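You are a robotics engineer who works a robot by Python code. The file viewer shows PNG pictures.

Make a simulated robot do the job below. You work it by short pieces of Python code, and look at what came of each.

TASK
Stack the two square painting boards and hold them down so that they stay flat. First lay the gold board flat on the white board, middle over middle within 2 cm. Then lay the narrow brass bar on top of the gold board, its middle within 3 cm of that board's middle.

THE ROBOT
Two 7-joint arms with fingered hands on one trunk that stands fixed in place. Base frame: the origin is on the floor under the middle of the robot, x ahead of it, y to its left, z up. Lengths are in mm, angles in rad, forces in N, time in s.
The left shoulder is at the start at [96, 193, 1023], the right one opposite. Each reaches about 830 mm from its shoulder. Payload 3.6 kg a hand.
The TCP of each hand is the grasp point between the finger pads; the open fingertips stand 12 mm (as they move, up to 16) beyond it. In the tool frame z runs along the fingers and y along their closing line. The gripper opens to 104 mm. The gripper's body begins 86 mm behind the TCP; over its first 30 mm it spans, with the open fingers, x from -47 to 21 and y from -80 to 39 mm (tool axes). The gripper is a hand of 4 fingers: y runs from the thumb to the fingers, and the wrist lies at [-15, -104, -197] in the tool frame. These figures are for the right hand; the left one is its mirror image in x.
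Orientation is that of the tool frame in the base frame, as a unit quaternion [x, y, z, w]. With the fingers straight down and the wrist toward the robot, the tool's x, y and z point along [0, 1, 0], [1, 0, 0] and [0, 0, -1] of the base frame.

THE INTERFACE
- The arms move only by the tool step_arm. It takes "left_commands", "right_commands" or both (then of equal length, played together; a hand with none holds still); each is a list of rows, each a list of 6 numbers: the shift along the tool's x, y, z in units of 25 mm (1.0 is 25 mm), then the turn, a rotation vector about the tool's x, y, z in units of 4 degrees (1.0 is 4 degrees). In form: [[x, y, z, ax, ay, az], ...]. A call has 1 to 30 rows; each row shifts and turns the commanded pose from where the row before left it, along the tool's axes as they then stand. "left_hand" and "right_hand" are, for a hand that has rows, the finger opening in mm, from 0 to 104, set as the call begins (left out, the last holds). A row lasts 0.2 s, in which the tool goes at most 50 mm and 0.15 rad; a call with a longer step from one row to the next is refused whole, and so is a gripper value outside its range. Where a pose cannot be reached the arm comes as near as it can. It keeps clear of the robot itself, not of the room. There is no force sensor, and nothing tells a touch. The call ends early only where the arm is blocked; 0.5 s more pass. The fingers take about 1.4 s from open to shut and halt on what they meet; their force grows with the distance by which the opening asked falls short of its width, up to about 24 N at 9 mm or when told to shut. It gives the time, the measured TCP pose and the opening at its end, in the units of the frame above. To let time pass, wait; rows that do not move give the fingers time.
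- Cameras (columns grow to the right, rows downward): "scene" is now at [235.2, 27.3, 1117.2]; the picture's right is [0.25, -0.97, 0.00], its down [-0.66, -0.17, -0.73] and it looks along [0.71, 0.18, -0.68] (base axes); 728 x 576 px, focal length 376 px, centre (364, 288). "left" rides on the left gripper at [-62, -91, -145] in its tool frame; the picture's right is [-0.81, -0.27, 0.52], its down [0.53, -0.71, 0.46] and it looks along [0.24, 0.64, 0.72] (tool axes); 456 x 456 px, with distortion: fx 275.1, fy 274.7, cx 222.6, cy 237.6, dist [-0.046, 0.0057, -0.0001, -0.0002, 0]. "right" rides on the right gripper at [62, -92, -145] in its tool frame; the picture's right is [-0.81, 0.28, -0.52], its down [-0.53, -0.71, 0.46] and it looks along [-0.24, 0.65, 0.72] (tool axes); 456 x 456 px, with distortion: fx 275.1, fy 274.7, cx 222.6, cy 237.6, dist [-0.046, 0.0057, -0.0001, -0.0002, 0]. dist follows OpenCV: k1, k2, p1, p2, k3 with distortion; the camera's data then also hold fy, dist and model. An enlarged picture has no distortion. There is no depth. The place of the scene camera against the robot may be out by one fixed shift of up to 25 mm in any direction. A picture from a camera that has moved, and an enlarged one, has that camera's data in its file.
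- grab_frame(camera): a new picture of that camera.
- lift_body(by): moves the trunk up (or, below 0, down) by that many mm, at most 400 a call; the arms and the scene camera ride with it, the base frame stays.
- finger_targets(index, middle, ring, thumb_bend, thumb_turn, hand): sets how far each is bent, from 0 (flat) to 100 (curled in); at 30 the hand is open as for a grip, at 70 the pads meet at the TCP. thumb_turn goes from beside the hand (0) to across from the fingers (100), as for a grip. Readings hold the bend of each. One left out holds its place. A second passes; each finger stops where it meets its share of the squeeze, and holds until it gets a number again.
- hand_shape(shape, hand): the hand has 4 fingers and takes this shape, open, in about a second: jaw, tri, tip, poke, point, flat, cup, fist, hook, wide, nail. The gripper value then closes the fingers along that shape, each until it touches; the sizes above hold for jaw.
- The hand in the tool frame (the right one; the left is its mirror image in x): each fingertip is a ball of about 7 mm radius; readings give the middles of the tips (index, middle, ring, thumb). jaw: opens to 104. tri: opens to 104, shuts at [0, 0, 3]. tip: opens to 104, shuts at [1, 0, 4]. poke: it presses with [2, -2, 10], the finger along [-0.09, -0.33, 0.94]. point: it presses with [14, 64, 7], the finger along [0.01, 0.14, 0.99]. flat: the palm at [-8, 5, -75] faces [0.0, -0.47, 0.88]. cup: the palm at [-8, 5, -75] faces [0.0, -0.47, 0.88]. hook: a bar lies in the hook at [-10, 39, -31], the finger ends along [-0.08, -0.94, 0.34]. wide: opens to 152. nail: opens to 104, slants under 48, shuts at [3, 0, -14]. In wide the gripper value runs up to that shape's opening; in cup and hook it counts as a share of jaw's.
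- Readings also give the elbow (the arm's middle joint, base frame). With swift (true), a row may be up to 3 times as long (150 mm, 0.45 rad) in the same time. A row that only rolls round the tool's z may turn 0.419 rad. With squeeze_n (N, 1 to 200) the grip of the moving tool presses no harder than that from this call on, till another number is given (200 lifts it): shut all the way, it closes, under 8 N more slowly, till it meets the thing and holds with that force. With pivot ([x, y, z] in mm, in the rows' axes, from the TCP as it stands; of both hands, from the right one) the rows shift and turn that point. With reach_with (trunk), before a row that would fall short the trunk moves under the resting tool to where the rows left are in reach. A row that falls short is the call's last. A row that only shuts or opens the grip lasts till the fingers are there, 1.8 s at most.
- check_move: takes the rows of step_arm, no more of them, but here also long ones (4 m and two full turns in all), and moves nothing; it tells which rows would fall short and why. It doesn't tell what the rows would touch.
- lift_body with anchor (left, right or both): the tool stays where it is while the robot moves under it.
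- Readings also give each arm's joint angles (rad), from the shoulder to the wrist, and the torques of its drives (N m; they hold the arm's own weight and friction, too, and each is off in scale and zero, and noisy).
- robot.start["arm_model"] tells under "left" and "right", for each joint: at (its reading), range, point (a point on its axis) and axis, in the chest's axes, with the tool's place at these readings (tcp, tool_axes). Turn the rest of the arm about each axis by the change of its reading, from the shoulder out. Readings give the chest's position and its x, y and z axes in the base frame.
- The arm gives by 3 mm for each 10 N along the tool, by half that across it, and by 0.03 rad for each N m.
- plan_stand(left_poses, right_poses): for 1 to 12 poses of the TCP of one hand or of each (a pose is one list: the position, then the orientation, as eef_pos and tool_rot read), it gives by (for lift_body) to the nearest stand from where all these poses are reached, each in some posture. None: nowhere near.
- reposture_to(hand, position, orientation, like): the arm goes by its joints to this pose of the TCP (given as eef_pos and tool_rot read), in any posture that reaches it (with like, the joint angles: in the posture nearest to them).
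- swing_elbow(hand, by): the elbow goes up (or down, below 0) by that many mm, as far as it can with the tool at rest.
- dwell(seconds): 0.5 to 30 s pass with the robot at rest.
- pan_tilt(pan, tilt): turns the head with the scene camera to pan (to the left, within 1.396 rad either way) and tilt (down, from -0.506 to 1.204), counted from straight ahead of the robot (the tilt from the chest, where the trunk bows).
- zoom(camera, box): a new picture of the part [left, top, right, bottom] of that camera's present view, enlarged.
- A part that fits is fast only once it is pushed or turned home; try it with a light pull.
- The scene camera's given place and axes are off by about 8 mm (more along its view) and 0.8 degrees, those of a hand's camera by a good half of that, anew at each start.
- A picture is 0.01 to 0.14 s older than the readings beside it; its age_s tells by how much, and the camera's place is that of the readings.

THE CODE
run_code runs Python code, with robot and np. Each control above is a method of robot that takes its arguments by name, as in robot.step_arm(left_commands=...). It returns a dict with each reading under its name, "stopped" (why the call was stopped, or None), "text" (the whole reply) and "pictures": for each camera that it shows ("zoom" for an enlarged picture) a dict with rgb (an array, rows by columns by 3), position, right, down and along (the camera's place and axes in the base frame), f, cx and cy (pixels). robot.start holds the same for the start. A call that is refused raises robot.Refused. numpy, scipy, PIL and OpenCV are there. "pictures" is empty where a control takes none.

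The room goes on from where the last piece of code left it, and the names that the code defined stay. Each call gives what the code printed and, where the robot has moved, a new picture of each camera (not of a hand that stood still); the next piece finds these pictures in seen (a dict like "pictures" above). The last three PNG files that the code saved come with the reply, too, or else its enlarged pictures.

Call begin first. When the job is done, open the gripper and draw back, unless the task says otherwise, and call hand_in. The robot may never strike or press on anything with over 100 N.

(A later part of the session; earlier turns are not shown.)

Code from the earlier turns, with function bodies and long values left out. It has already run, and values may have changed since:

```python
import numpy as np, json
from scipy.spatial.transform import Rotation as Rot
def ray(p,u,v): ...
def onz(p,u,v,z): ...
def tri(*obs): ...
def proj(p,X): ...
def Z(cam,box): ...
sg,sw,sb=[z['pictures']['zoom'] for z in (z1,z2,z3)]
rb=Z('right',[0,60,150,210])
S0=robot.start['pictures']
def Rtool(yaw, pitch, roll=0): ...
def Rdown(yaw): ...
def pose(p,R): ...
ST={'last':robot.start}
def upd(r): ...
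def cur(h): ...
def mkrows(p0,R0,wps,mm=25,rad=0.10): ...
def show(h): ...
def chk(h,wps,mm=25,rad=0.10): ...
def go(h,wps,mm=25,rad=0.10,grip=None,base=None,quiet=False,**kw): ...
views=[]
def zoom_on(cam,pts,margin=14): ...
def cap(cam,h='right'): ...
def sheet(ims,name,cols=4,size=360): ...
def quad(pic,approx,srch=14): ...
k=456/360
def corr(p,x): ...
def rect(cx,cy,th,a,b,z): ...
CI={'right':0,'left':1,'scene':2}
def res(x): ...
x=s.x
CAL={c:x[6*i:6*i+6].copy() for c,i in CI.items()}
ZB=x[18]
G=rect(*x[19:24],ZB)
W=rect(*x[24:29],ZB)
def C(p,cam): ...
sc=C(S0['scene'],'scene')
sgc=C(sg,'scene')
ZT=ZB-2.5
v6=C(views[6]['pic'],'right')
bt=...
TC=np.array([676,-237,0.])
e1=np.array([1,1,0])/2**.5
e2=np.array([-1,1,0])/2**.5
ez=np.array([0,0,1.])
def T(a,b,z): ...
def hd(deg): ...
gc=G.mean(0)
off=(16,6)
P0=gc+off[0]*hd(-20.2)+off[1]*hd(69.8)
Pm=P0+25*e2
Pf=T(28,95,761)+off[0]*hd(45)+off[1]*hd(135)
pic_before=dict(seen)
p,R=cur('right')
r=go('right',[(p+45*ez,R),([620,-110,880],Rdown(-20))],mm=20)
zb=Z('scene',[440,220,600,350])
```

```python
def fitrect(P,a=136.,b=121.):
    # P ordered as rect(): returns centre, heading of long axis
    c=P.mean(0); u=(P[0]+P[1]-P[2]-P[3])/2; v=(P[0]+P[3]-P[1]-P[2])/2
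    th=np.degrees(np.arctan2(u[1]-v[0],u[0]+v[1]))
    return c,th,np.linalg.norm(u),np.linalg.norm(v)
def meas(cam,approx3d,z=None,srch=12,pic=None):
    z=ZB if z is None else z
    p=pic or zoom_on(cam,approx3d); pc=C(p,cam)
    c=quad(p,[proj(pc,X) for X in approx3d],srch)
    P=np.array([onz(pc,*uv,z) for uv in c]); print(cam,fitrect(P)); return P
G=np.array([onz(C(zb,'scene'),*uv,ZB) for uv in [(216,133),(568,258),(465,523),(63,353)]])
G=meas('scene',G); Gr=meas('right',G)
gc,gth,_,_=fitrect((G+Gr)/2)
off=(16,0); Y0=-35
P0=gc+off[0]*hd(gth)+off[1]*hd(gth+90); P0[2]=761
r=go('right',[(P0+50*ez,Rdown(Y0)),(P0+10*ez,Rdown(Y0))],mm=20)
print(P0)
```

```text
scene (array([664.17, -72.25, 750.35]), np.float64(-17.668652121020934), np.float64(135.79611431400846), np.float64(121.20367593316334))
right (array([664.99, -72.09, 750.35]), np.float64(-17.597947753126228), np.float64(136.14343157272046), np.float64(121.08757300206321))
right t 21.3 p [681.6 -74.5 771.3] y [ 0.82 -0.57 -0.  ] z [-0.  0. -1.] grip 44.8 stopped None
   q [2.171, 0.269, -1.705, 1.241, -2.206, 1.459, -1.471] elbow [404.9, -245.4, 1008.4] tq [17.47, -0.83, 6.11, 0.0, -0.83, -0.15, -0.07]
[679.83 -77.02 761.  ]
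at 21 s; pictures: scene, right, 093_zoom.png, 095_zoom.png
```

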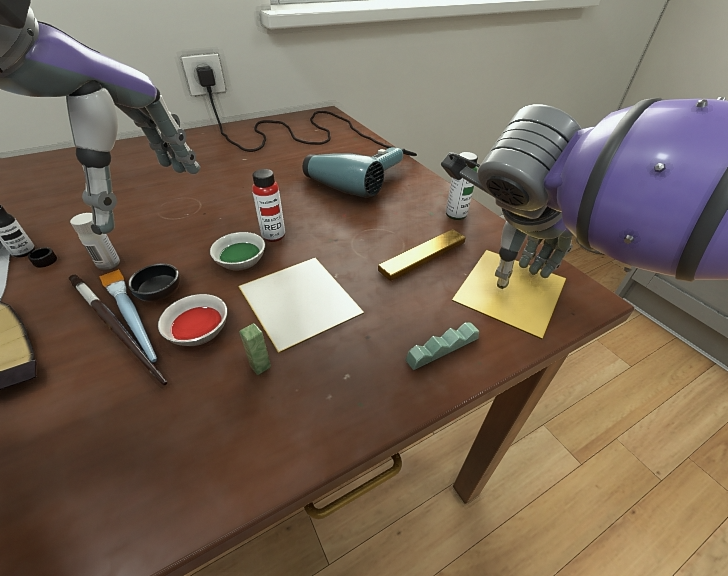

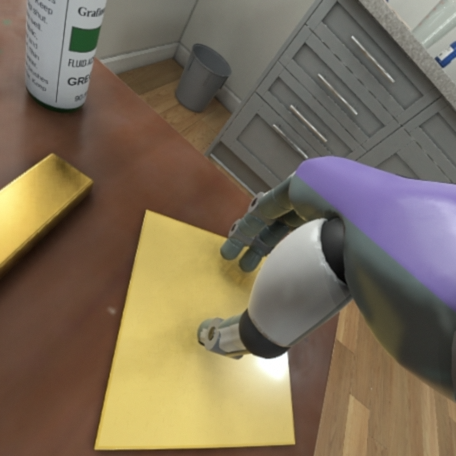

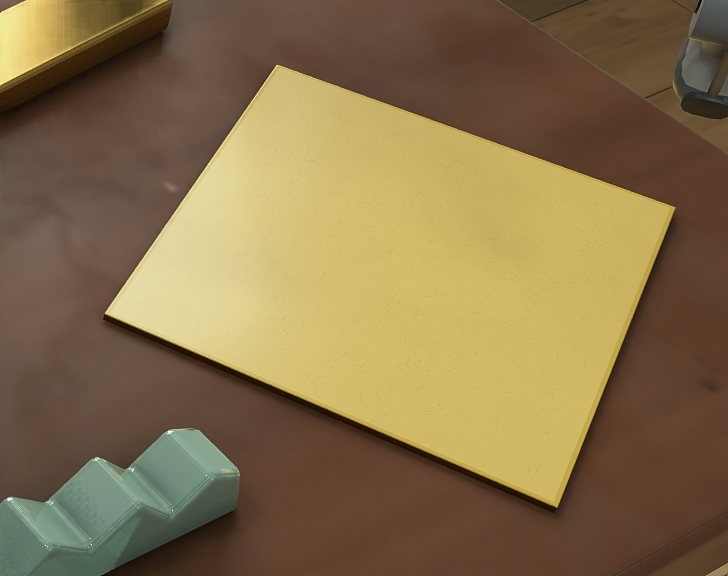

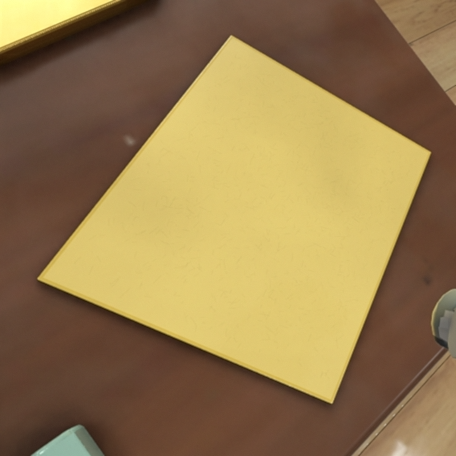

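```python
def shift(h,d,n=1,**kw):
    p,R=cur(h); row=[float(v) for v in R.inv().apply(np.array(d,float)/n)/25]+[0,0,0]
    return upd(robot.step_arm(**{h+'_commands':[row]*n},**kw))
z0=cur('right')[0][2]; cmd=z0
for i in range(7):
    r=shift('right',[0,0,-2]); cmd-=2
    print(round(cmd,1),r['right_eef_pos'],r['right_fingertips'],r['right_joint torques'],r['stopped'])
    if r['right_eef_pos'][2]-cmd>1.5: break
```

```text
769.3 [681.7, -75.2, 767.5] [[5.5, 29.6, 3.4], [-11.8, 29.9, 4.0], [-26.4, 30.1, 0.0], [0.1, -29.7, 3.2]] [17.79, -0.65, 6.13, 0.49, -0.79, -0.11, 0.03] None
767.3 [682.0, -75.8, 765.1] [[5.5, 29.6, 3.4], [-11.8, 29.9, 4.0], [-26.4, 30.1, 0.0], [0.1, -29.7, 3.2]] [17.99, -0.47, 6.06, 0.18, -0.84, -0.06, -0.02] None
765.3 [682.4, -76.1, 765.0] [[5.5, 29.6, 3.4], [-11.8, 29.9, 4.0], [-26.4, 30.1, 0.0], [0.1, -29.7, 3.2]] [17.51, -0.98, 6.29, 0.71, -0.76, -0.15, -0.04] None
763.3 [682.6, -76.0, 764.8] [[5.5, 29.6, 3.4], [-11.8, 29.9, 4.0], [-26.4, 30.1, 0.0], [0.1, -29.7, 3.2]] [15.42, -0.94, 5.32, 0.39, -0.44, -0.25, 0.05] None
761.3 [682.0, -78.0, 764.9] [[6.0, 28.5, 4.1], [-11.8, 29.9, 4.0], [-26.4, 30.1, 0.0], [0.1, -29.7, 3.2]] [13.68, -0.6, 4.7, 1.2, 0.09, -0.19, -0.01] None
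at 24 s; pictures: scene, right
```

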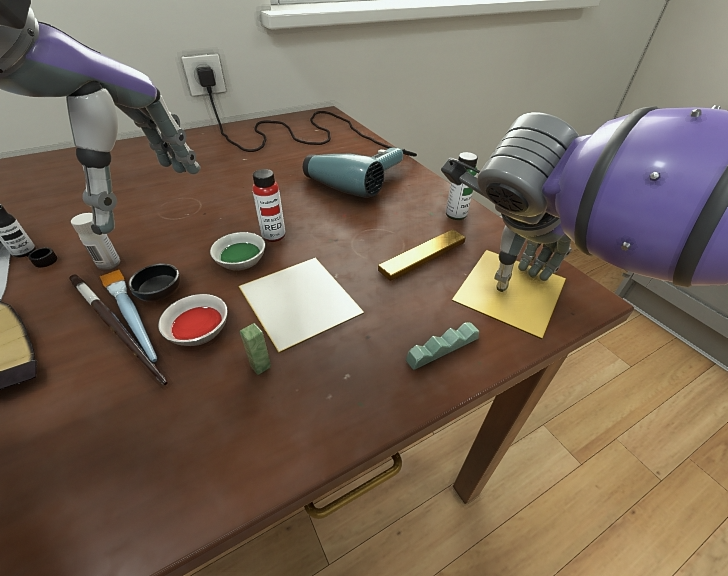

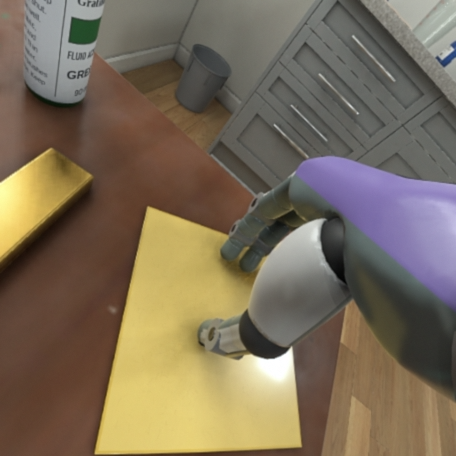

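```python
show('right')
r=shift('right',-30*e2,n=6); show('right'); print(r['right_fingertips'])
zc=Z('scene',[440,220,620,360])
```

```text
right t 23.7 p [682.  -78.  764.9] y [ 0.82 -0.57  0.  ] z [ 0.  0. -1.] grip 44.8 stopped None
   q [2.161, 0.269, -1.709, 1.237, -2.218, 1.447, -1.466] elbow [407.2, -248.0, 1005.6] tq [13.68, -0.6, 4.7, 1.2, 0.09, -0.19, -0.01]
right t 25.4 p [702.9 -96.  762.6] y [ 0.82 -0.57 -0.01] z [-0.    0.01 -1.  ] grip 41.3 stopped None
   q [2.157, 0.274, -1.705, 1.141, -2.204, 1.386, -1.552] elbow [405.7, -250.3, 1004.7] tq [14.32, 0.38, 4.92, 0.07, -0.28, -0.1, -0.01]
[[4.3, 25.9, 3.0], [-11.4, 28.5, 3.5], [-26.4, 30.1, 0.0], [-0.2, -23.8, 1.9]]
at 25 s; pictures: scene, right, 105_zoom.png
```

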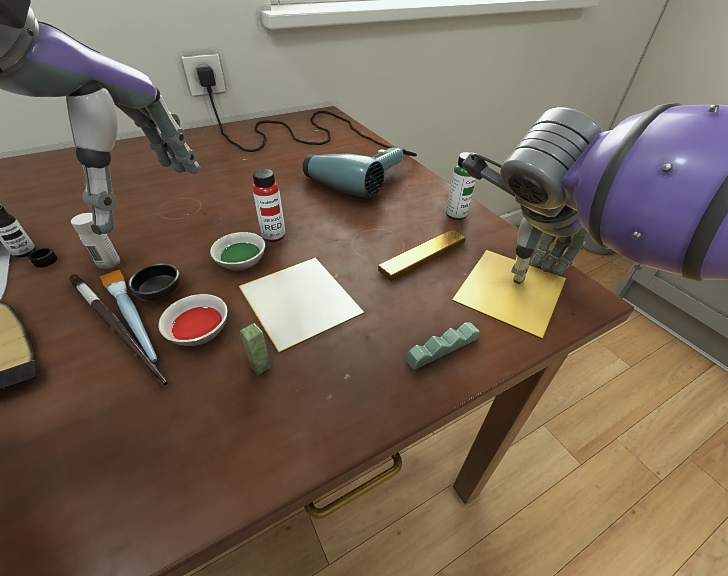

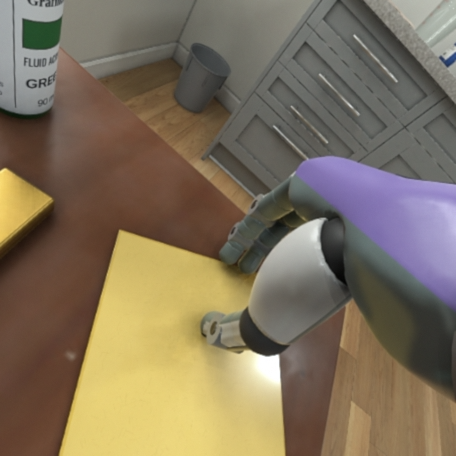

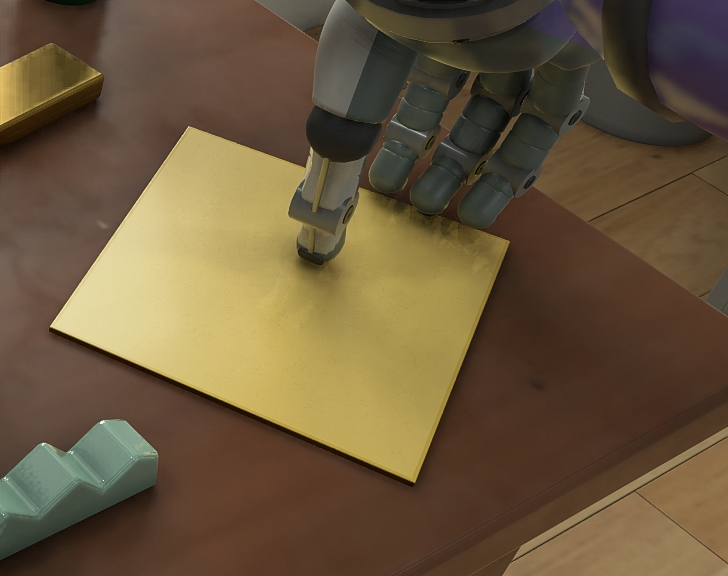

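```python
r=shift('right',[0,0,40],n=3)
r=go('right',[([560,-110,900],Rdown(0))],grip=45)
r=go('left',[([480,260,960],Rdown(-35))],grip=45)
r=upd(robot.dwell(seconds=0.5))
f=robot.grab_frame(camera='scene')['pictures']['scene']
u=proj(C(f,'scene'),cur('left')[0]); print(u)
za=Z('scene',[u[0]-85,u[1]-105,u[0]+85,u[1]+30])
zb=Z('right',[185,185,335,370])
```

```text
right t 28.5 p [ 559.6 -109.   901.3] y [ 1. -0.  0.] z [ 0.  0. -1.] grip 45.0 stopped None
   q [2.426, 0.761, -1.588, 2.007, -1.997, 1.421, -1.861] elbow [335.6, -387.0, 1076.0] tq [11.87, -1.66, 6.83, -0.65, -0.62, -0.32, 0.03]
left t 30.4 p [478.4 259.1 961.4] y [ 0.82 -0.58  0.  ] z [ 0.  0. -1.] grip 42.9 stopped None
   q [1.581, 1.035, -0.248, 2.051, 1.494, -1.742, 0.147] elbow [245.9, 458.0, 948.3] tq [10.89, 5.55, 5.75, 0.65, -0.07, 0.79, 0.09]
[177.96 172.87]
at 31 s; pictures: scene, right, left, 112_zoom.png, 113_zoom.png
```

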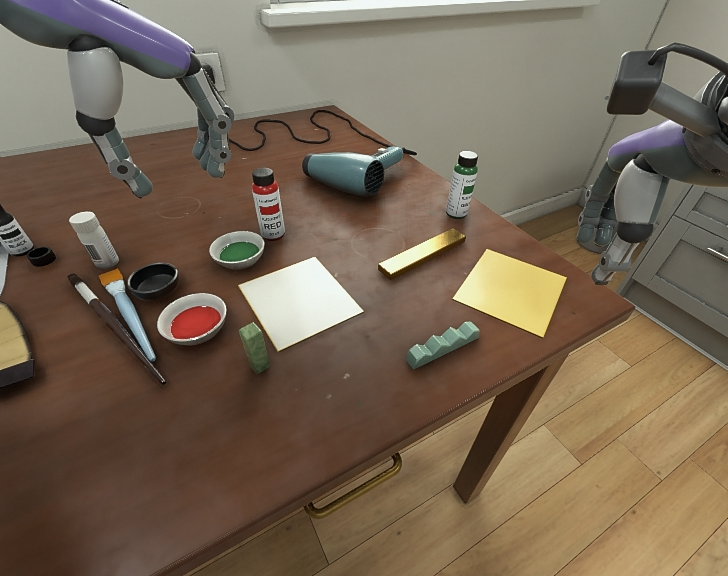

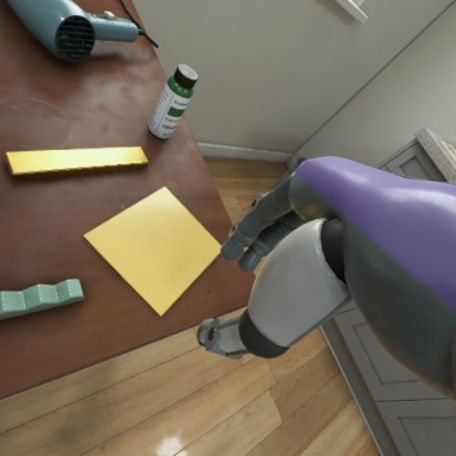

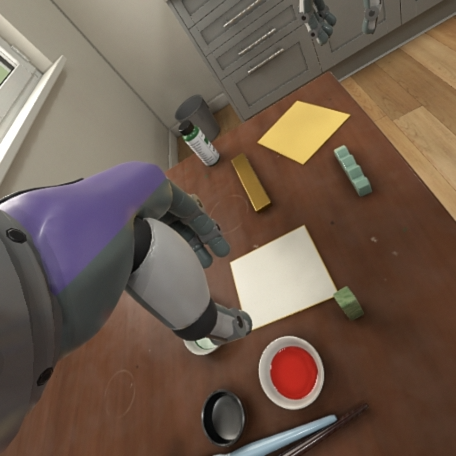

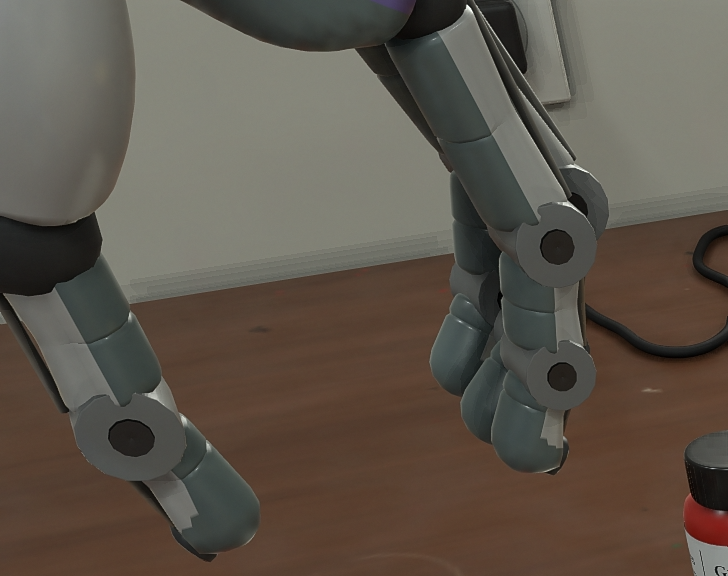

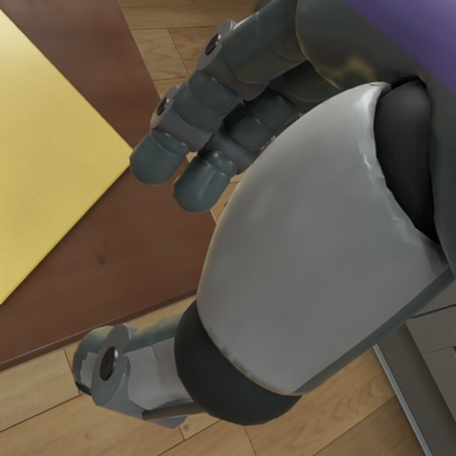

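```python
r=upd(robot.hand_shape(shape='wide',hand='left')); print(r['left_fingertips'],r['left_bend'],r['left_grip_width'])
for g in (140,130,120,110):
    r=upd(robot.step_arm(left_commands=[[0]*6]*2,left_hand=g)); print(g,r['left_fingertips'],r['left_bend'],r['left_grip_width'])
    if g==120:
        f=robot.grab_frame(camera='scene')['pictures']['scene']
        u=proj(C(f,'scene'),cur('left')[0])
        za=Z('scene',[u[0]-130,u[1]-150,u[0]+120,u[1]+48])
        p,R=cur('left')
        for t in (r['left_fingertips'][0],r['left_fingertips'][3]):
            u=proj(C(f,'scene'),p+R.apply(t)); Z('scene',[u[0]-50,u[1]-55,u[0]+50,u[1]+24])
```

```text
[[-5.5, 81.5, -12.8], [11.0, 78.5, -8.7], [27.8, 77.1, -14.9], [0.5, -81.7, -12.5]] [15.0, 19.0, 17.0, 0.0, 100.0] 146.6
140 [[-5.8, 75.8, -9.5], [10.9, 77.2, -8.0], [28.1, 76.9, -12.1], [0.1, -77.6, -9.3]] [20.0, 20.0, 18.0, 0.0, 100.0] 141.2
130 [[-6.1, 72.0, -5.0], [9.9, 71.7, -4.4], [26.7, 72.2, -7.8], [-0.5, -72.6, -6.2]] [23.0, 23.0, 21.0, 0.0, 100.0] 130.4
120 [[-6.2, 66.9, -1.1], [11.4, 66.1, -0.2], [27.4, 67.6, -4.0], [0.1, -67.1, -3.4]] [26.0, 26.0, 25.0, 4.0, 98.0] 118.2
110 [[-6.5, 61.0, 1.7], [10.7, 61.7, 1.9], [27.6, 62.7, -1.9], [0.2, -59.4, 1.2]] [29.0, 29.0, 28.0, 38.0, 97.0] 109.8
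at 37 s; pictures: scene, left, 120_zoom.png, 121_zoom.png, 122_zoom.png
```

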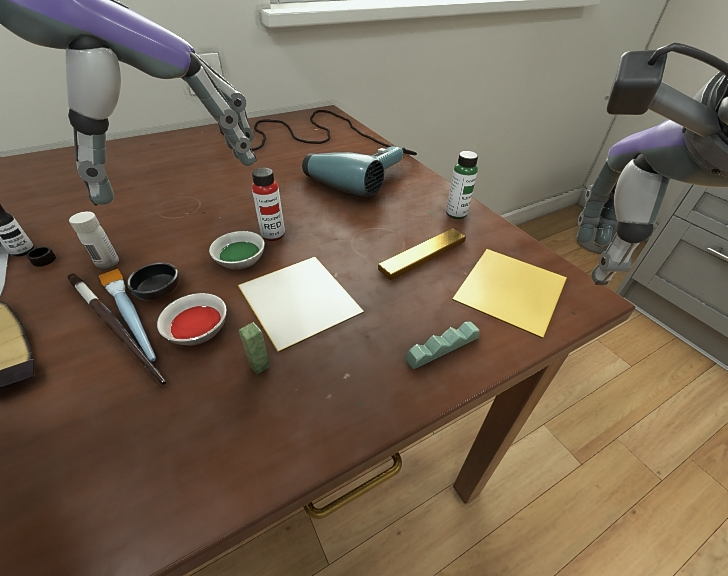

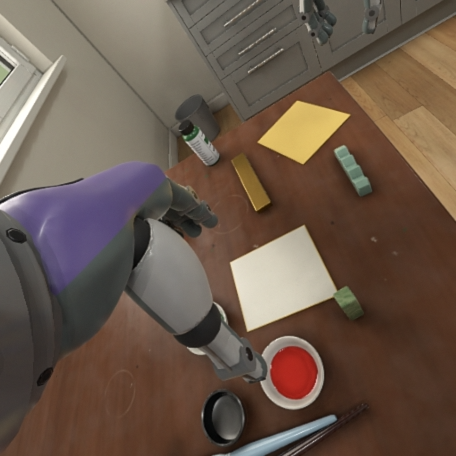

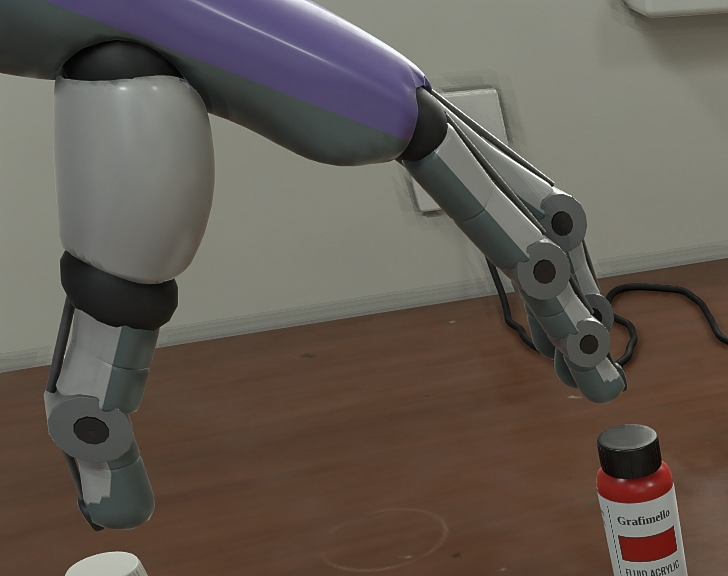

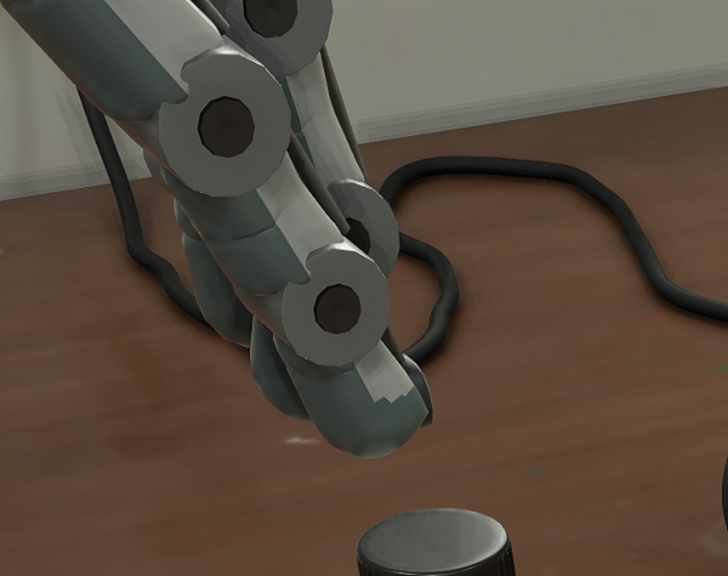

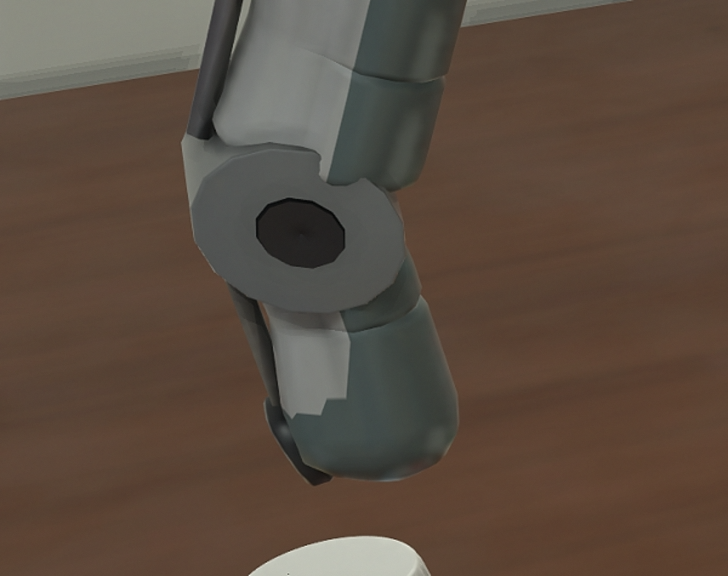

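```python
r=upd(robot.hand_shape(shape='jaw',hand='left'))
r=go('left',[([450,400,960],Rdown(0))])
r=upd(robot.hand_shape(shape='wide',hand='right')); print(r['right_fingertips'],r['right_bend'],r['right_grip_width'])
for g in (152,144,140,136,132,152):
    r=upd(robot.step_arm(right_commands=[[0]*6]*2,right_hand=g)); print(g,r['right_fingertips'],r['right_bend'],r['right_grip_width'])
G=meas('scene',G)
gc,gth,_,_=fitrect(G)
P0=gc+7*hd(gth+90); P0[2]=775
chk('right',[(P0,Rdown(gth)),([676,-175,750],Rdown(0)),([676,-110,775],Rdown(0)),([555,211,775],Rdown(49)),([555,211,750],Rdown(49))],mm=60,rad=.15)
r=go('right',[(P0+40*ez,Rdown(gth)),(P0,Rdown(gth))],mm=20)
```

```text
left t 40.5 p [449.8 401.2 959.9] y [ 1.    0.01 -0.  ] z [-0. -0. -1.] grip 96.1 stopped None
   q [0.981, 1.299, 0.347, 2.058, 1.353, -1.719, 0.391] elbow [144.7, 495.4, 963.7] tq [7.78, 12.36, 5.73, 0.42, -0.32, 0.79, 0.05]
[[6.2, 81.5, -13.3], [-10.9, 79.7, -11.3], [-27.6, 79.1, -14.4], [-1.8, -81.4, -13.0]] [15.0, 18.0, 17.0, 0.0, 100.0] 147.4
152 [[6.2, 83.1, -14.1], [-11.5, 83.4, -13.3], [-27.2, 83.7, -16.7], [-0.1, -83.8, -15.1]] [14.0, 16.0, 13.0, 0.0, 100.0] 151.8
144 [[6.3, 78.5, -10.6], [-10.8, 79.9, -9.9], [-28.6, 80.7, -13.3], [0.1, -79.8, -12.0]] [17.0, 18.0, 16.0, 0.0, 100.0] 144.8
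140 [[6.1, 75.7, -7.2], [-11.2, 77.0, -8.5], [-27.1, 77.8, -12.7], [0.5, -77.8, -10.4]] [20.0, 20.0, 18.0, 0.0, 100.0] 141.7
136 [[6.5, 74.6, -6.5], [-10.9, 74.8, -6.2], [-26.6, 76.4, -9.4], [-0.1, -75.8, -9.0]] [21.0, 21.0, 19.0, 0.0, 100.0] 136.0
132 [[6.4, 72.7, -6.3], [-10.6, 74.5, -5.4], [-26.4, 74.3, -9.6], [-0.2, -73.4, -6.9]] [22.0, 22.0, 21.0, 0.0, 100.0] 132.0
152 [[6.3, 83.2, -14.2], [-11.0, 83.0, -13.3], [-26.9, 84.4, -17.1], [-0.1, -84.2, -14.7]] [14.0, 16.0, 13.0, 0.0, 100.0] 151.3
scene (array([664.4 , -72.3 , 750.35]), np.float64(-17.582438264507104), np.float64(135.81019884700933), np.float64(121.23970455090216))
15 every row is in reach
right fingertips at the last pose, as now bent (base frame): [[605.0, 276.0, 762.0], [617.0, 265.0, 761.0], [630.0, 255.0, 765.0], [500.0, 146.0, 763.0]]
right t 53.0 p [667.3 -66.6 774.9] y [ 0.95 -0.3  -0.  ] z [-0. -0. -1.] grip 151.4 stopped None
   q [2.192, 0.38, -1.703, 1.429, -2.217, 1.332, -1.66] elbow [394.8, -279.9, 1013.8] tq [17.61, -0.19, 7.05, 0.46, -0.88, -0.28, 0.04]
at 53 s; pictures: scene, right, left, 135_zoom.png
```

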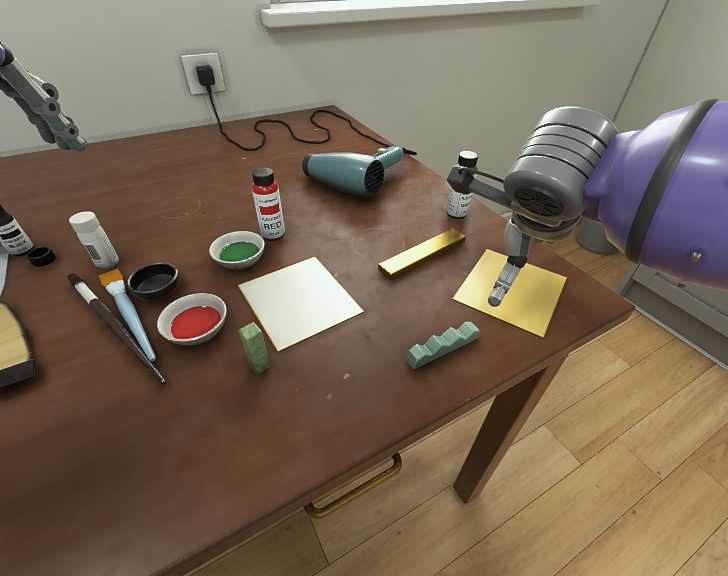

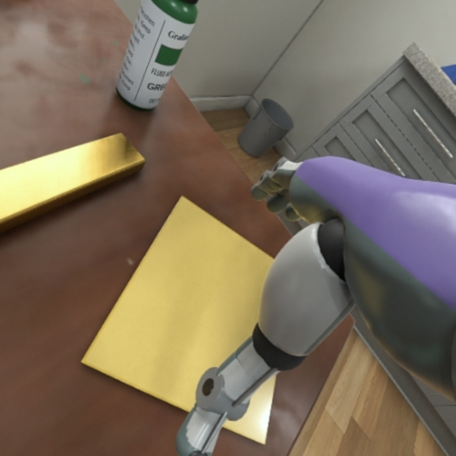

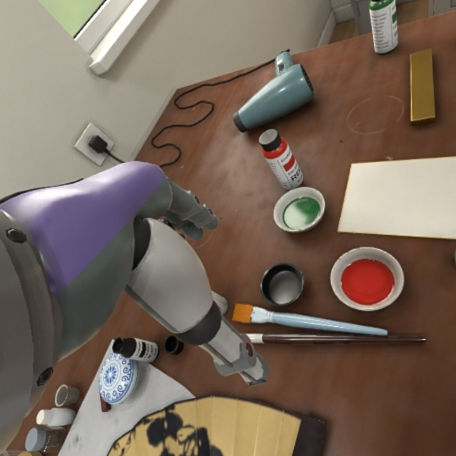

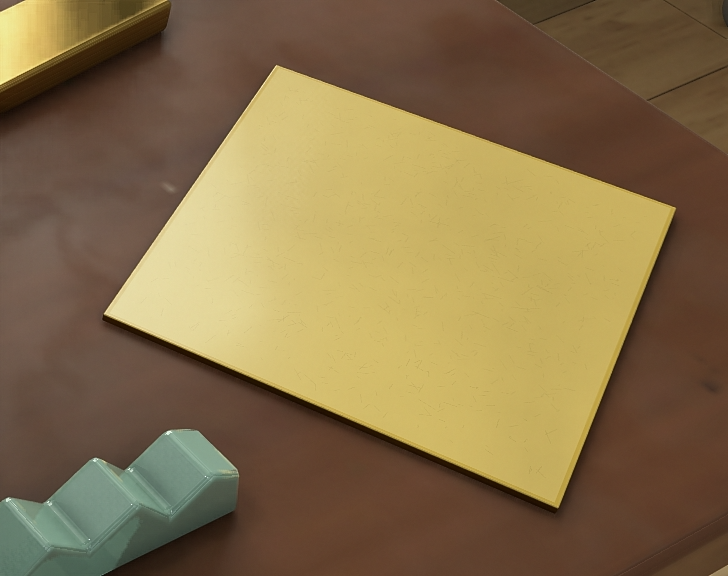

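```python
zr=Z('scene',[400,270,540,380]); zc=C(zr,'scene')
zl=seen['scene']
p,R=cur('right')
def tips(h='right'):
    p,R=cur(h); return np.array([p+R.apply(t) for t in ST['last'][h+'_fingertips']])
def tab(X): X=np.array(X)-TC; return np.array([X@e1,X@e2,X@ez]).T
print('rest corner',tab(onz(C(seen['scene'],'scene'),480,333,ZT)),tab(onz(C(seen['scene'],'scene'),472,322,ZT+15)))
Rg=Rdown(gth)*Rot.from_rotvec([np.radians(-0.5),0,0])
P0=gc+0*hd(gth+90); P0[2]=750
r=go('right',[(P0+15*ez,Rg),(P0,Rg)],mm=8,grip=145)
print(tab(tips()))
za=Z('scene',[440,230,600,356])
```

```text
rest corner [ 67.86 219.35 747.85] [ 78.13 227.63 762.85]
right t 57.0 p [664.4 -72.1 750.6] y [ 0.95 -0.3   0.01] z [ 0.01  0.   -1.  ] grip 146.2 stopped None
   q [2.15, 0.398, -1.728, 1.45, -2.274, 1.295, -1.618] elbow [394.2, -286.9, 1000.2] tq [17.24, -0.21, 7.61, 0.98, -0.9, -0.2, 0.07]
[[150.74  57.69 762.76]
 [135.61  48.86 760.97]
 [121.35  41.34 765.08]
 [ 70.89 195.14 761.97]]
at 58 s; pictures: scene, right, 139_zoom.png, 141_zoom.png
```

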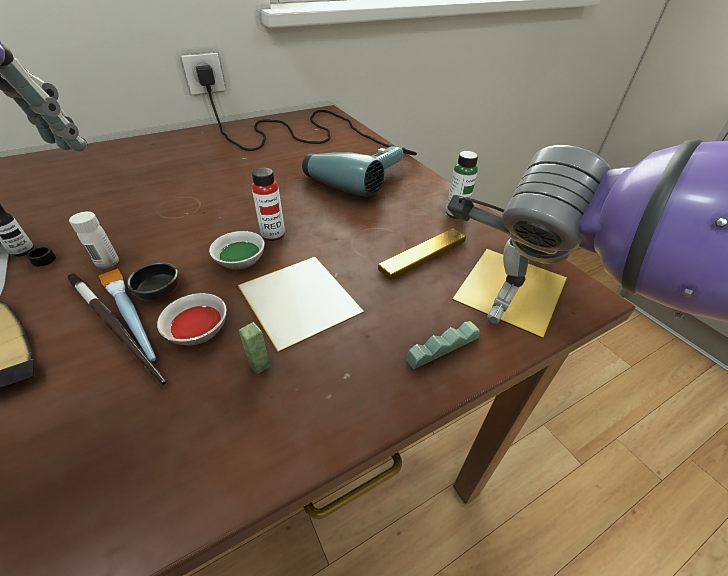

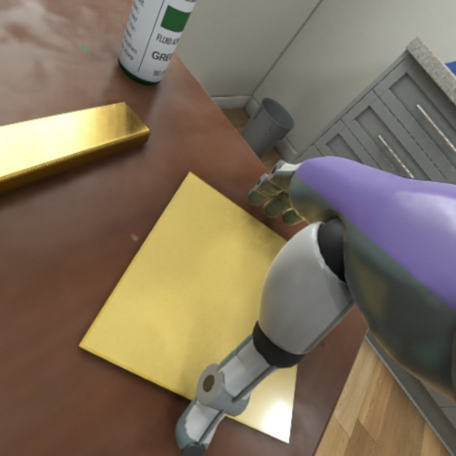

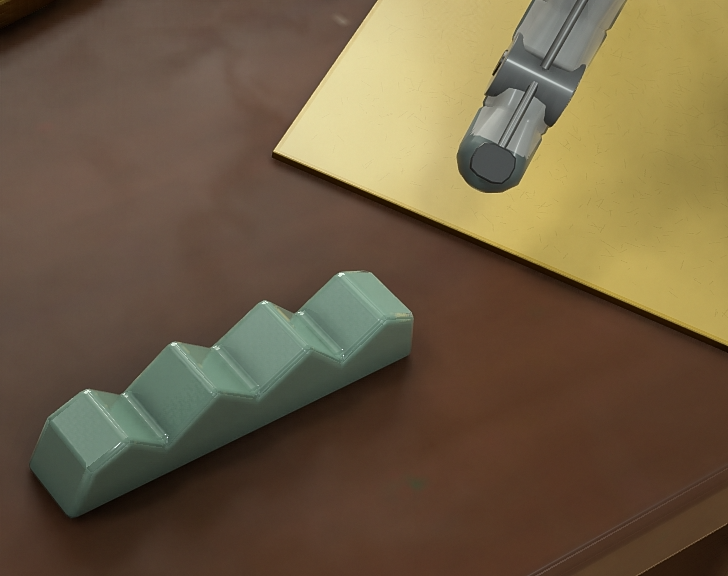

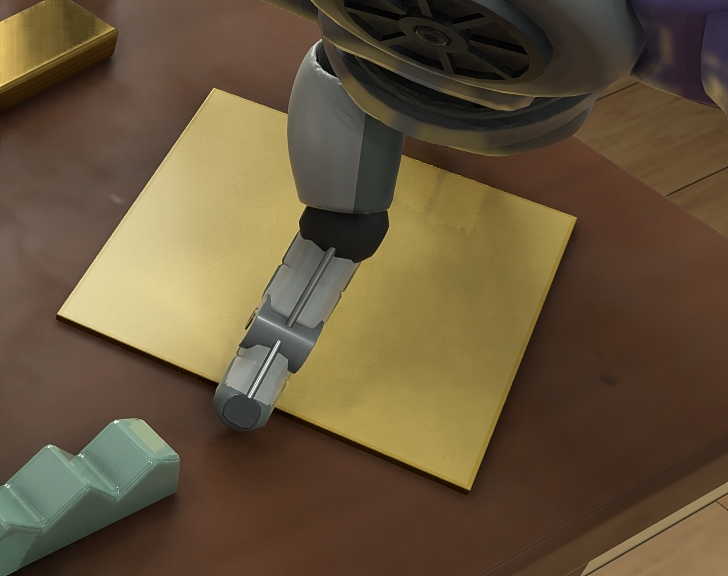

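```python
z0=cur('right')[0][2]; cmd=z0
for i in range(7):
    r=shift('right',[0,0,-1.5]); cmd-=1.5
    print(round(cmd,1),r['right_eef_pos'],tips()[:,2],r['right_joint torques'],r['stopped'])
    if r['right_joint torques'][0]<15.8 or r['right_joint torques'][4]>-0.55: break
print(r['right_fingertips'])
za=Z('scene',[440,230,600,356])
```

```text
749.1 [663.1, -72.4, 748.5] [759.96 758.87 762.98 759.87] [16.74, -0.9, 7.26, 0.22, -0.93, -0.32, 0.06] None
747.6 [664.2, -72.2, 746.8] [758.26 757.17 761.28 758.17] [17.25, 0.05, 6.83, 0.45, -0.77, -0.25, 0.0] None
746.1 [664.2, -72.3, 746.6] [758.06 756.97 761.08 757.97] [16.84, -0.82, 7.21, 0.04, -0.71, -0.11, 0.05] None
744.6 [664.2, -72.2, 746.5] [758.08 758.21 761.14 757.74] [16.54, -0.83, 6.16, 0.28, -0.6, -0.15, 0.04] None
743.1 [664.5, -72.3, 746.5] [758.43 757.56 761.51 757.37] [14.36, -0.58, 5.4, 0.59, -0.41, -0.32, 0.01] None
[[6.2, 79.4, -10.7], [-11.4, 79.3, -9.9], [-27.1, 80.1, -13.9], [-0.3, -80.8, -12.1]]
at 64 s; pictures: scene, right, 148_zoom.png
```

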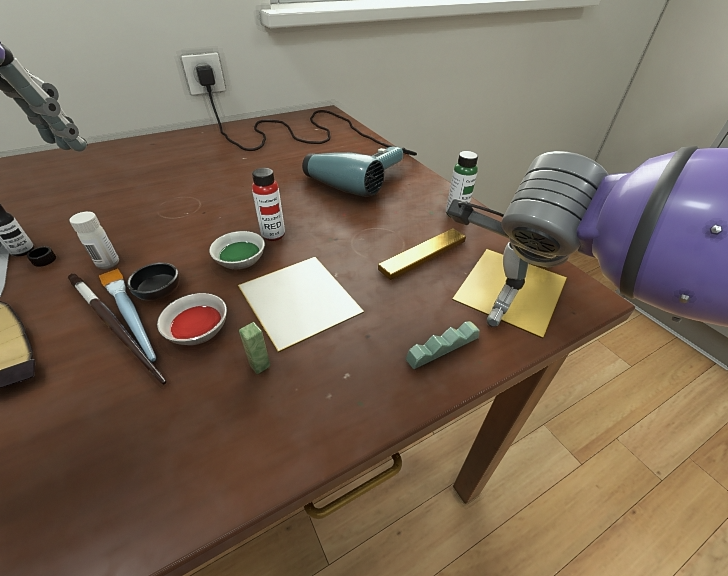

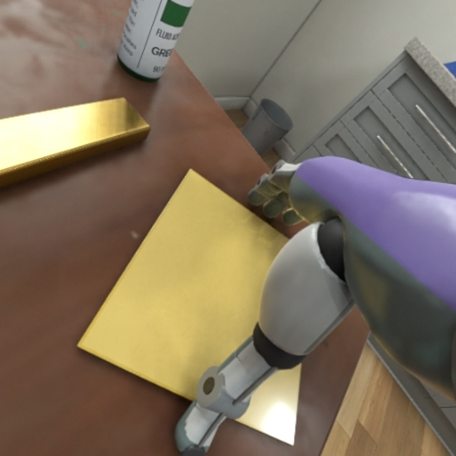

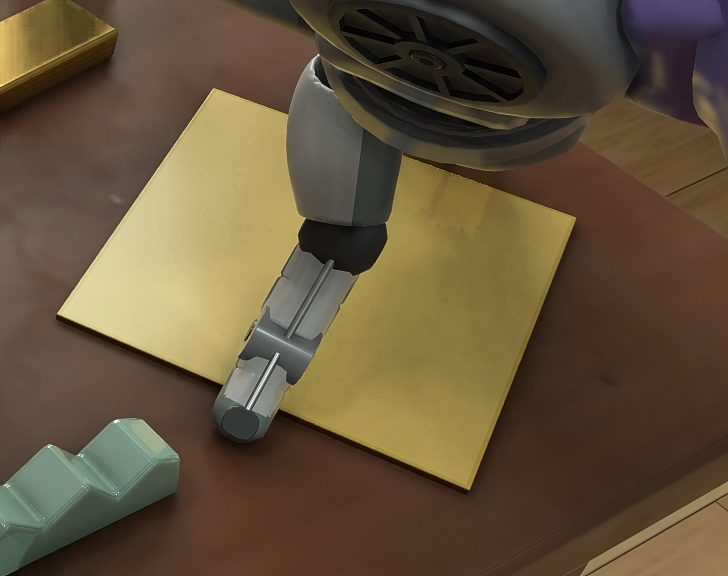

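```python
def rep(r): print(r['right_eef_pos'],'w',r['right_grip_width'],'tipz',tips()[:,2],r['right_fingertips'],r['right_joint torques'],r['stopped'])
rep(shift('right',[0,0,5.5]))
rep(shift('right',[0,0,0.8],right_hand=141,squeeze_n=5))
rep(shift('right',[0,0,1.2],right_hand=137))
rep(shift('right',[0,0,0.5],right_hand=133))
za=Z('scene',[440,230,600,356])
zb=Z('right',[200,130,330,260])
```

```text
[663.9, -72.5, 748.4] w 144.5 tipz [759.88 758.63 762.99 758.84] [[6.2, 79.4, -10.7], [-11.2, 79.2, -9.5], [-27.1, 80.1, -13.9], [-0.1, -78.8, -11.2]] [17.06, -0.78, 7.45, 0.32, -0.72, -0.3, -0.07] None
[663.7, -72.9, 750.2] w 141.6 tipz [760.23 759.27 762.91 758.69] [[6.1, 76.0, -9.4], [-10.8, 77.0, -8.5], [-26.9, 77.8, -12.2], [0.1, -76.4, -9.1]] [16.67, 0.31, 7.26, 0.49, -0.81, -0.21, -0.03] None
[662.7, -72.0, 750.8] w 139.8 tipz [758.81 759.04 761.89 756.81] [[4.9, 73.6, -7.4], [-11.1, 73.8, -7.7], [-27.3, 75.8, -10.6], [-0.1, -74.0, -6.6]] [16.46, 0.21, 6.74, 0.3, -0.72, -0.13, -0.05] None
[662.8, -72.2, 750.9] w 139.7 tipz [759.   757.65 759.89 756.82] [[6.2, 71.9, -7.5], [-10.8, 74.2, -6.2], [-26.5, 75.1, -8.5], [-0.2, -73.0, -6.5]] [16.13, -0.13, 6.16, 0.93, -0.8, -0.11, -0.04] None
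at 71 s; pictures: scene, right, 154_zoom.png, 155_zoom.png
```

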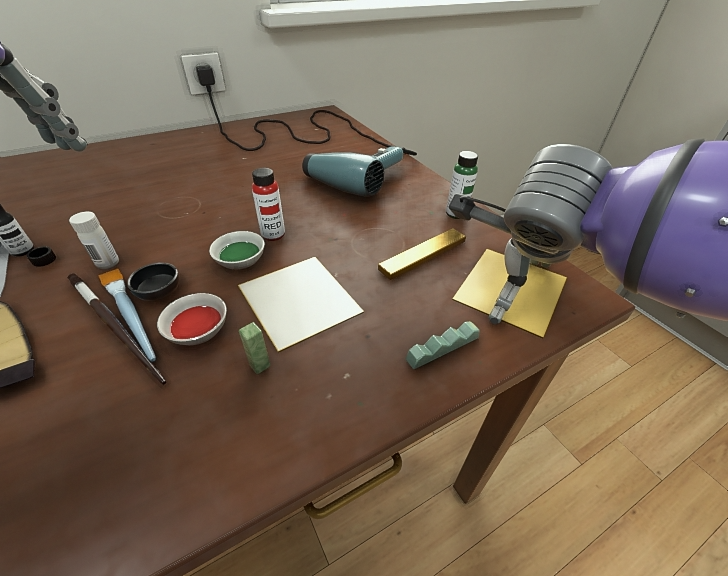

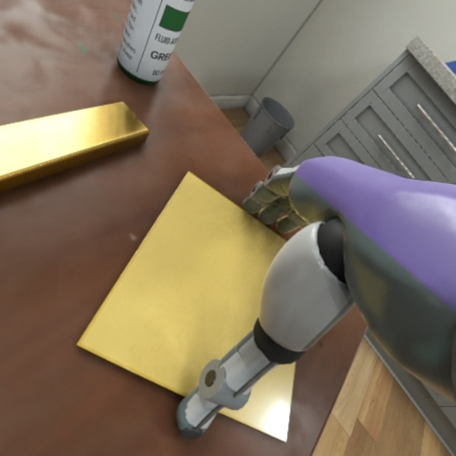

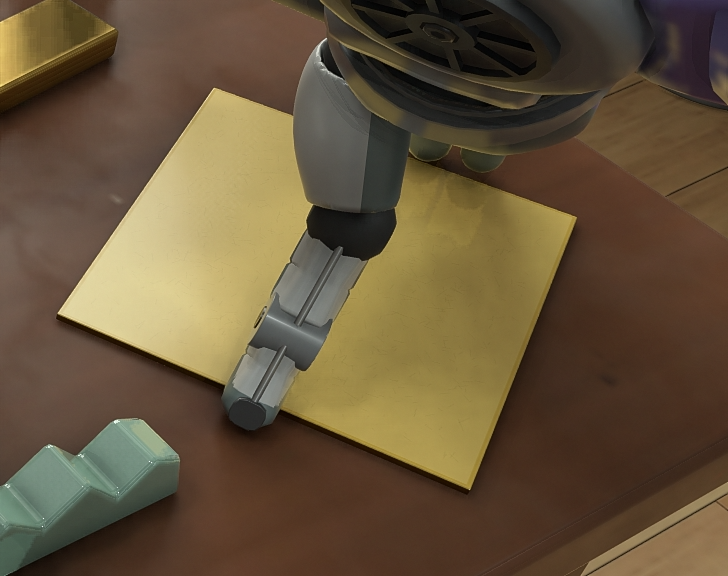

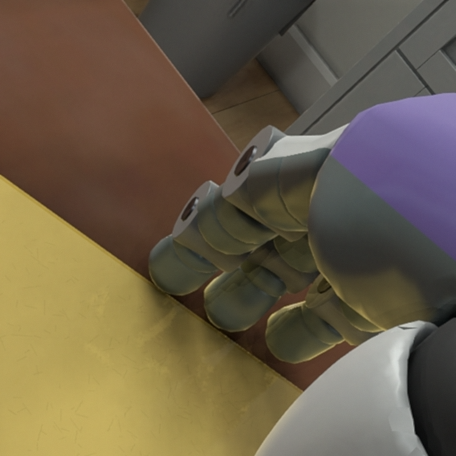

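```python
rep(shift('right',[0,0,0],n=2,right_hand=128))
rep(shift('right',[0,0,6],n=4))
za=Z('scene',[440,230,600,356])
zb=Z('right',[200,130,330,260])
```

```text
[662.8, -72.2, 750.9] w 139.7 tipz [759.   757.65 758.86 756.82] [[6.2, 71.9, -7.5], [-10.8, 74.2, -6.2], [-27.3, 72.0, -7.5], [-0.2, -73.0, -6.5]] [16.07, -0.1, 6.47, 0.63, -0.78, -0.15, -0.1] None
[663.7, -72.7, 756.5] w 131.5 tipz [761.7  761.66 763.6  761.11] [[6.5, 70.9, -4.5], [-11.2, 72.1, -4.5], [-26.9, 71.1, -6.5], [0.5, -72.6, -5.3]] [17.39, -1.06, 7.13, 0.81, -0.74, -0.15, 0.07] None
at 76 s; pictures: scene, right, 159_zoom.png, 160_zoom.png
```

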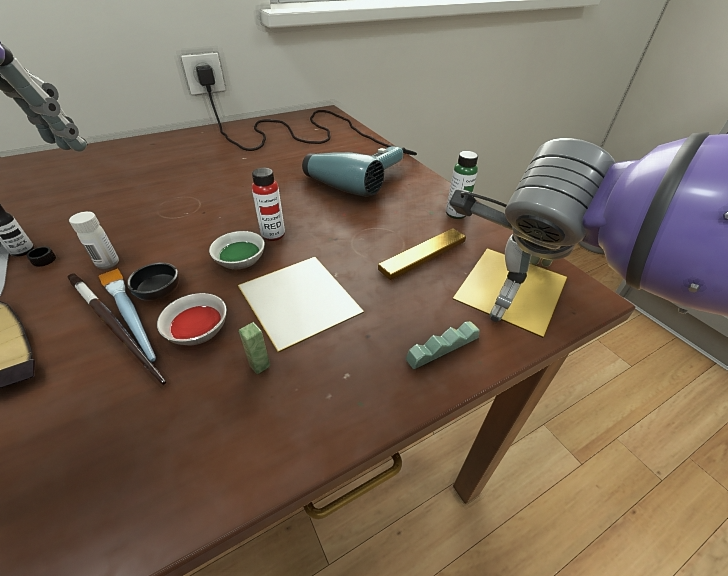

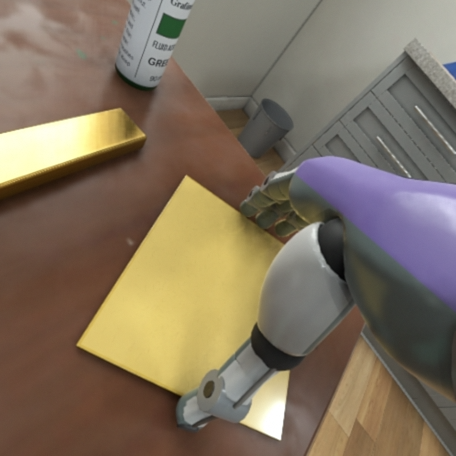

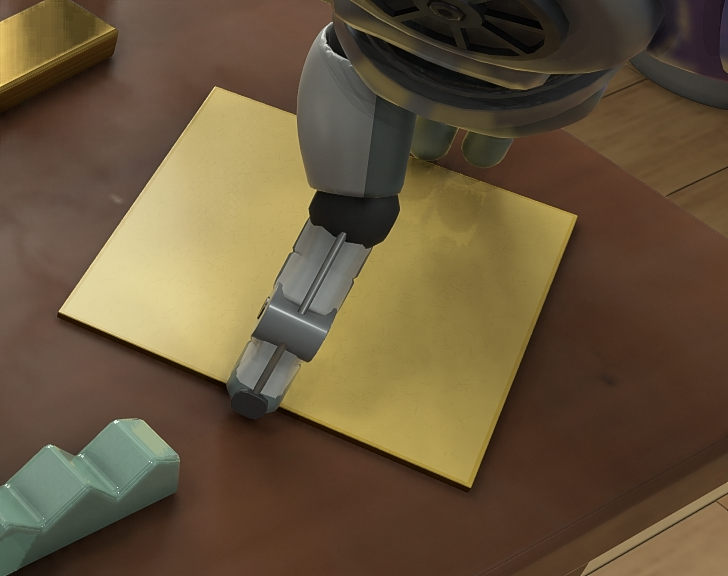

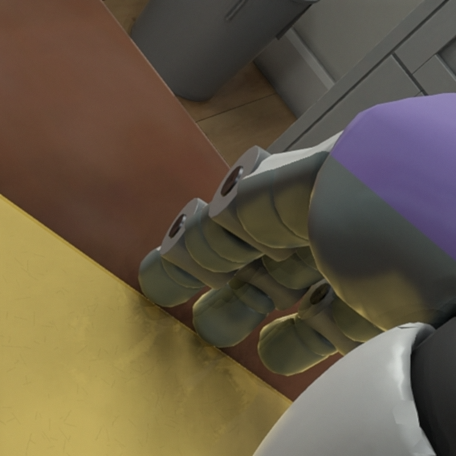

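```python
rep(shift('right',[0,0,-4.5],n=2))
rep(shift('right',[8,-15,0],n=6))
za=Z('scene',[440,230,600,356])
```

```text
[664.4, -72.9, 754.0] w 127.7 tipz [758.69 758.35 761.29 758.72] [[5.8, 70.6, -3.8], [-11.4, 72.2, -3.5], [-26.9, 71.1, -6.5], [0.7, -71.6, -5.6]] [14.88, -0.72, 6.05, 0.36, -0.47, -0.21, 0.06] None
[671.4, -86.5, 754.0] w 129.1 tipz [758.88 758.61 761.14 758.74] [[6.1, 69.7, -4.1], [-11.7, 71.1, -3.9], [-26.9, 71.1, -6.5], [-0.3, -70.8, -5.5]] [16.25, 0.64, 6.46, 0.0, -0.71, 0.0, 0.03] None
at 82 s; pictures: scene, right, 164_zoom.png
```

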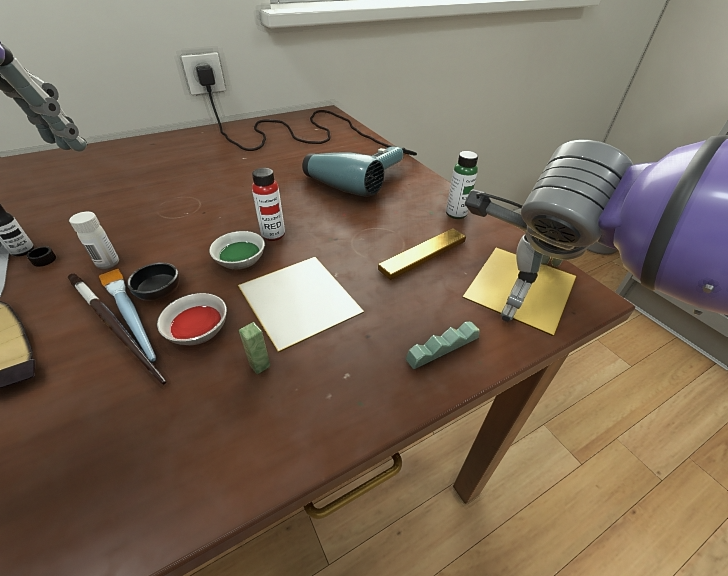

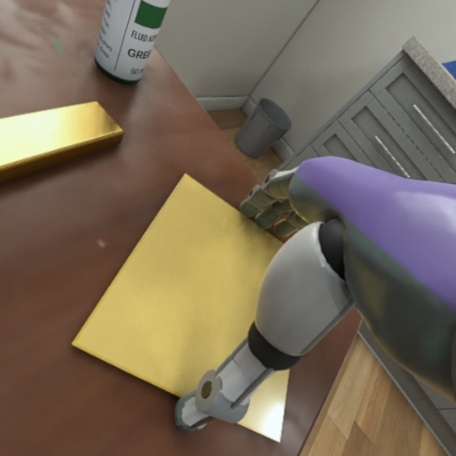

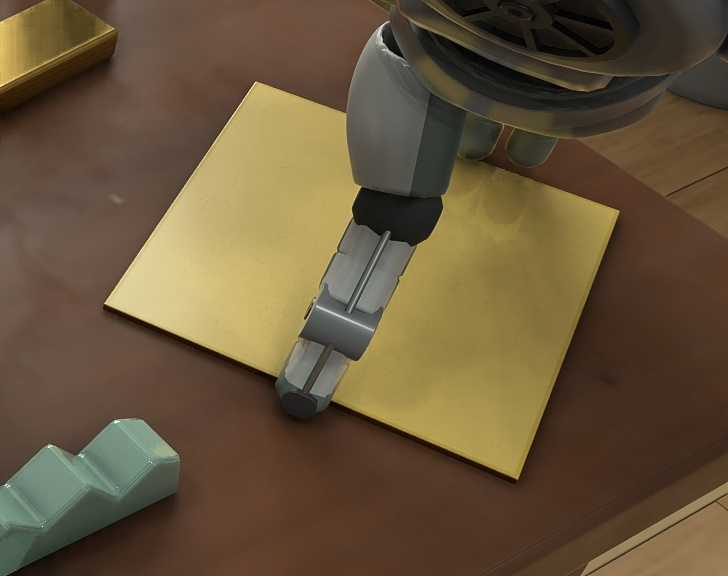

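```python
def yawof(R):
    y=R.as_matrix()[:,1]; return np.degrees(np.arctan2(y[1],y[0]))
def Rz(d): return Rot.from_rotvec([0,0,np.radians(d)])
p,R=cur('right')
r=go('right',[([676,-130,p[2]],Rz(-yawof(R))*R)],mm=3,rad=0.02); rep(r)
za=Z('scene',[470,225,660,375])
```

```text
right t 87.4 p [ 674.5 -130.1  752.5] y [1.   0.   0.02] z [ 0.02 -0.   -1.  ] grip 129.2 stopped None
   q [2.159, 0.607, -1.731, 1.494, -2.201, 1.014, -2.021] elbow [366.6, -346.5, 1002.0] tq [15.12, 0.33, 6.42, 0.9, -0.59, -0.26, -0.01]
[674.5, -130.1, 752.5] w 129.2 tipz [757.66 757.56 760.22 756.9 ] [[6.1, 69.7, -4.1], [-11.7, 71.1, -3.9], [-26.9, 71.1, -6.5], [-0.3, -70.8, -5.5]] [15.12, 0.33, 6.42, 0.9, -0.59, -0.26, -0.01] None
at 88 s; pictures: scene, right, 167_zoom.png
```

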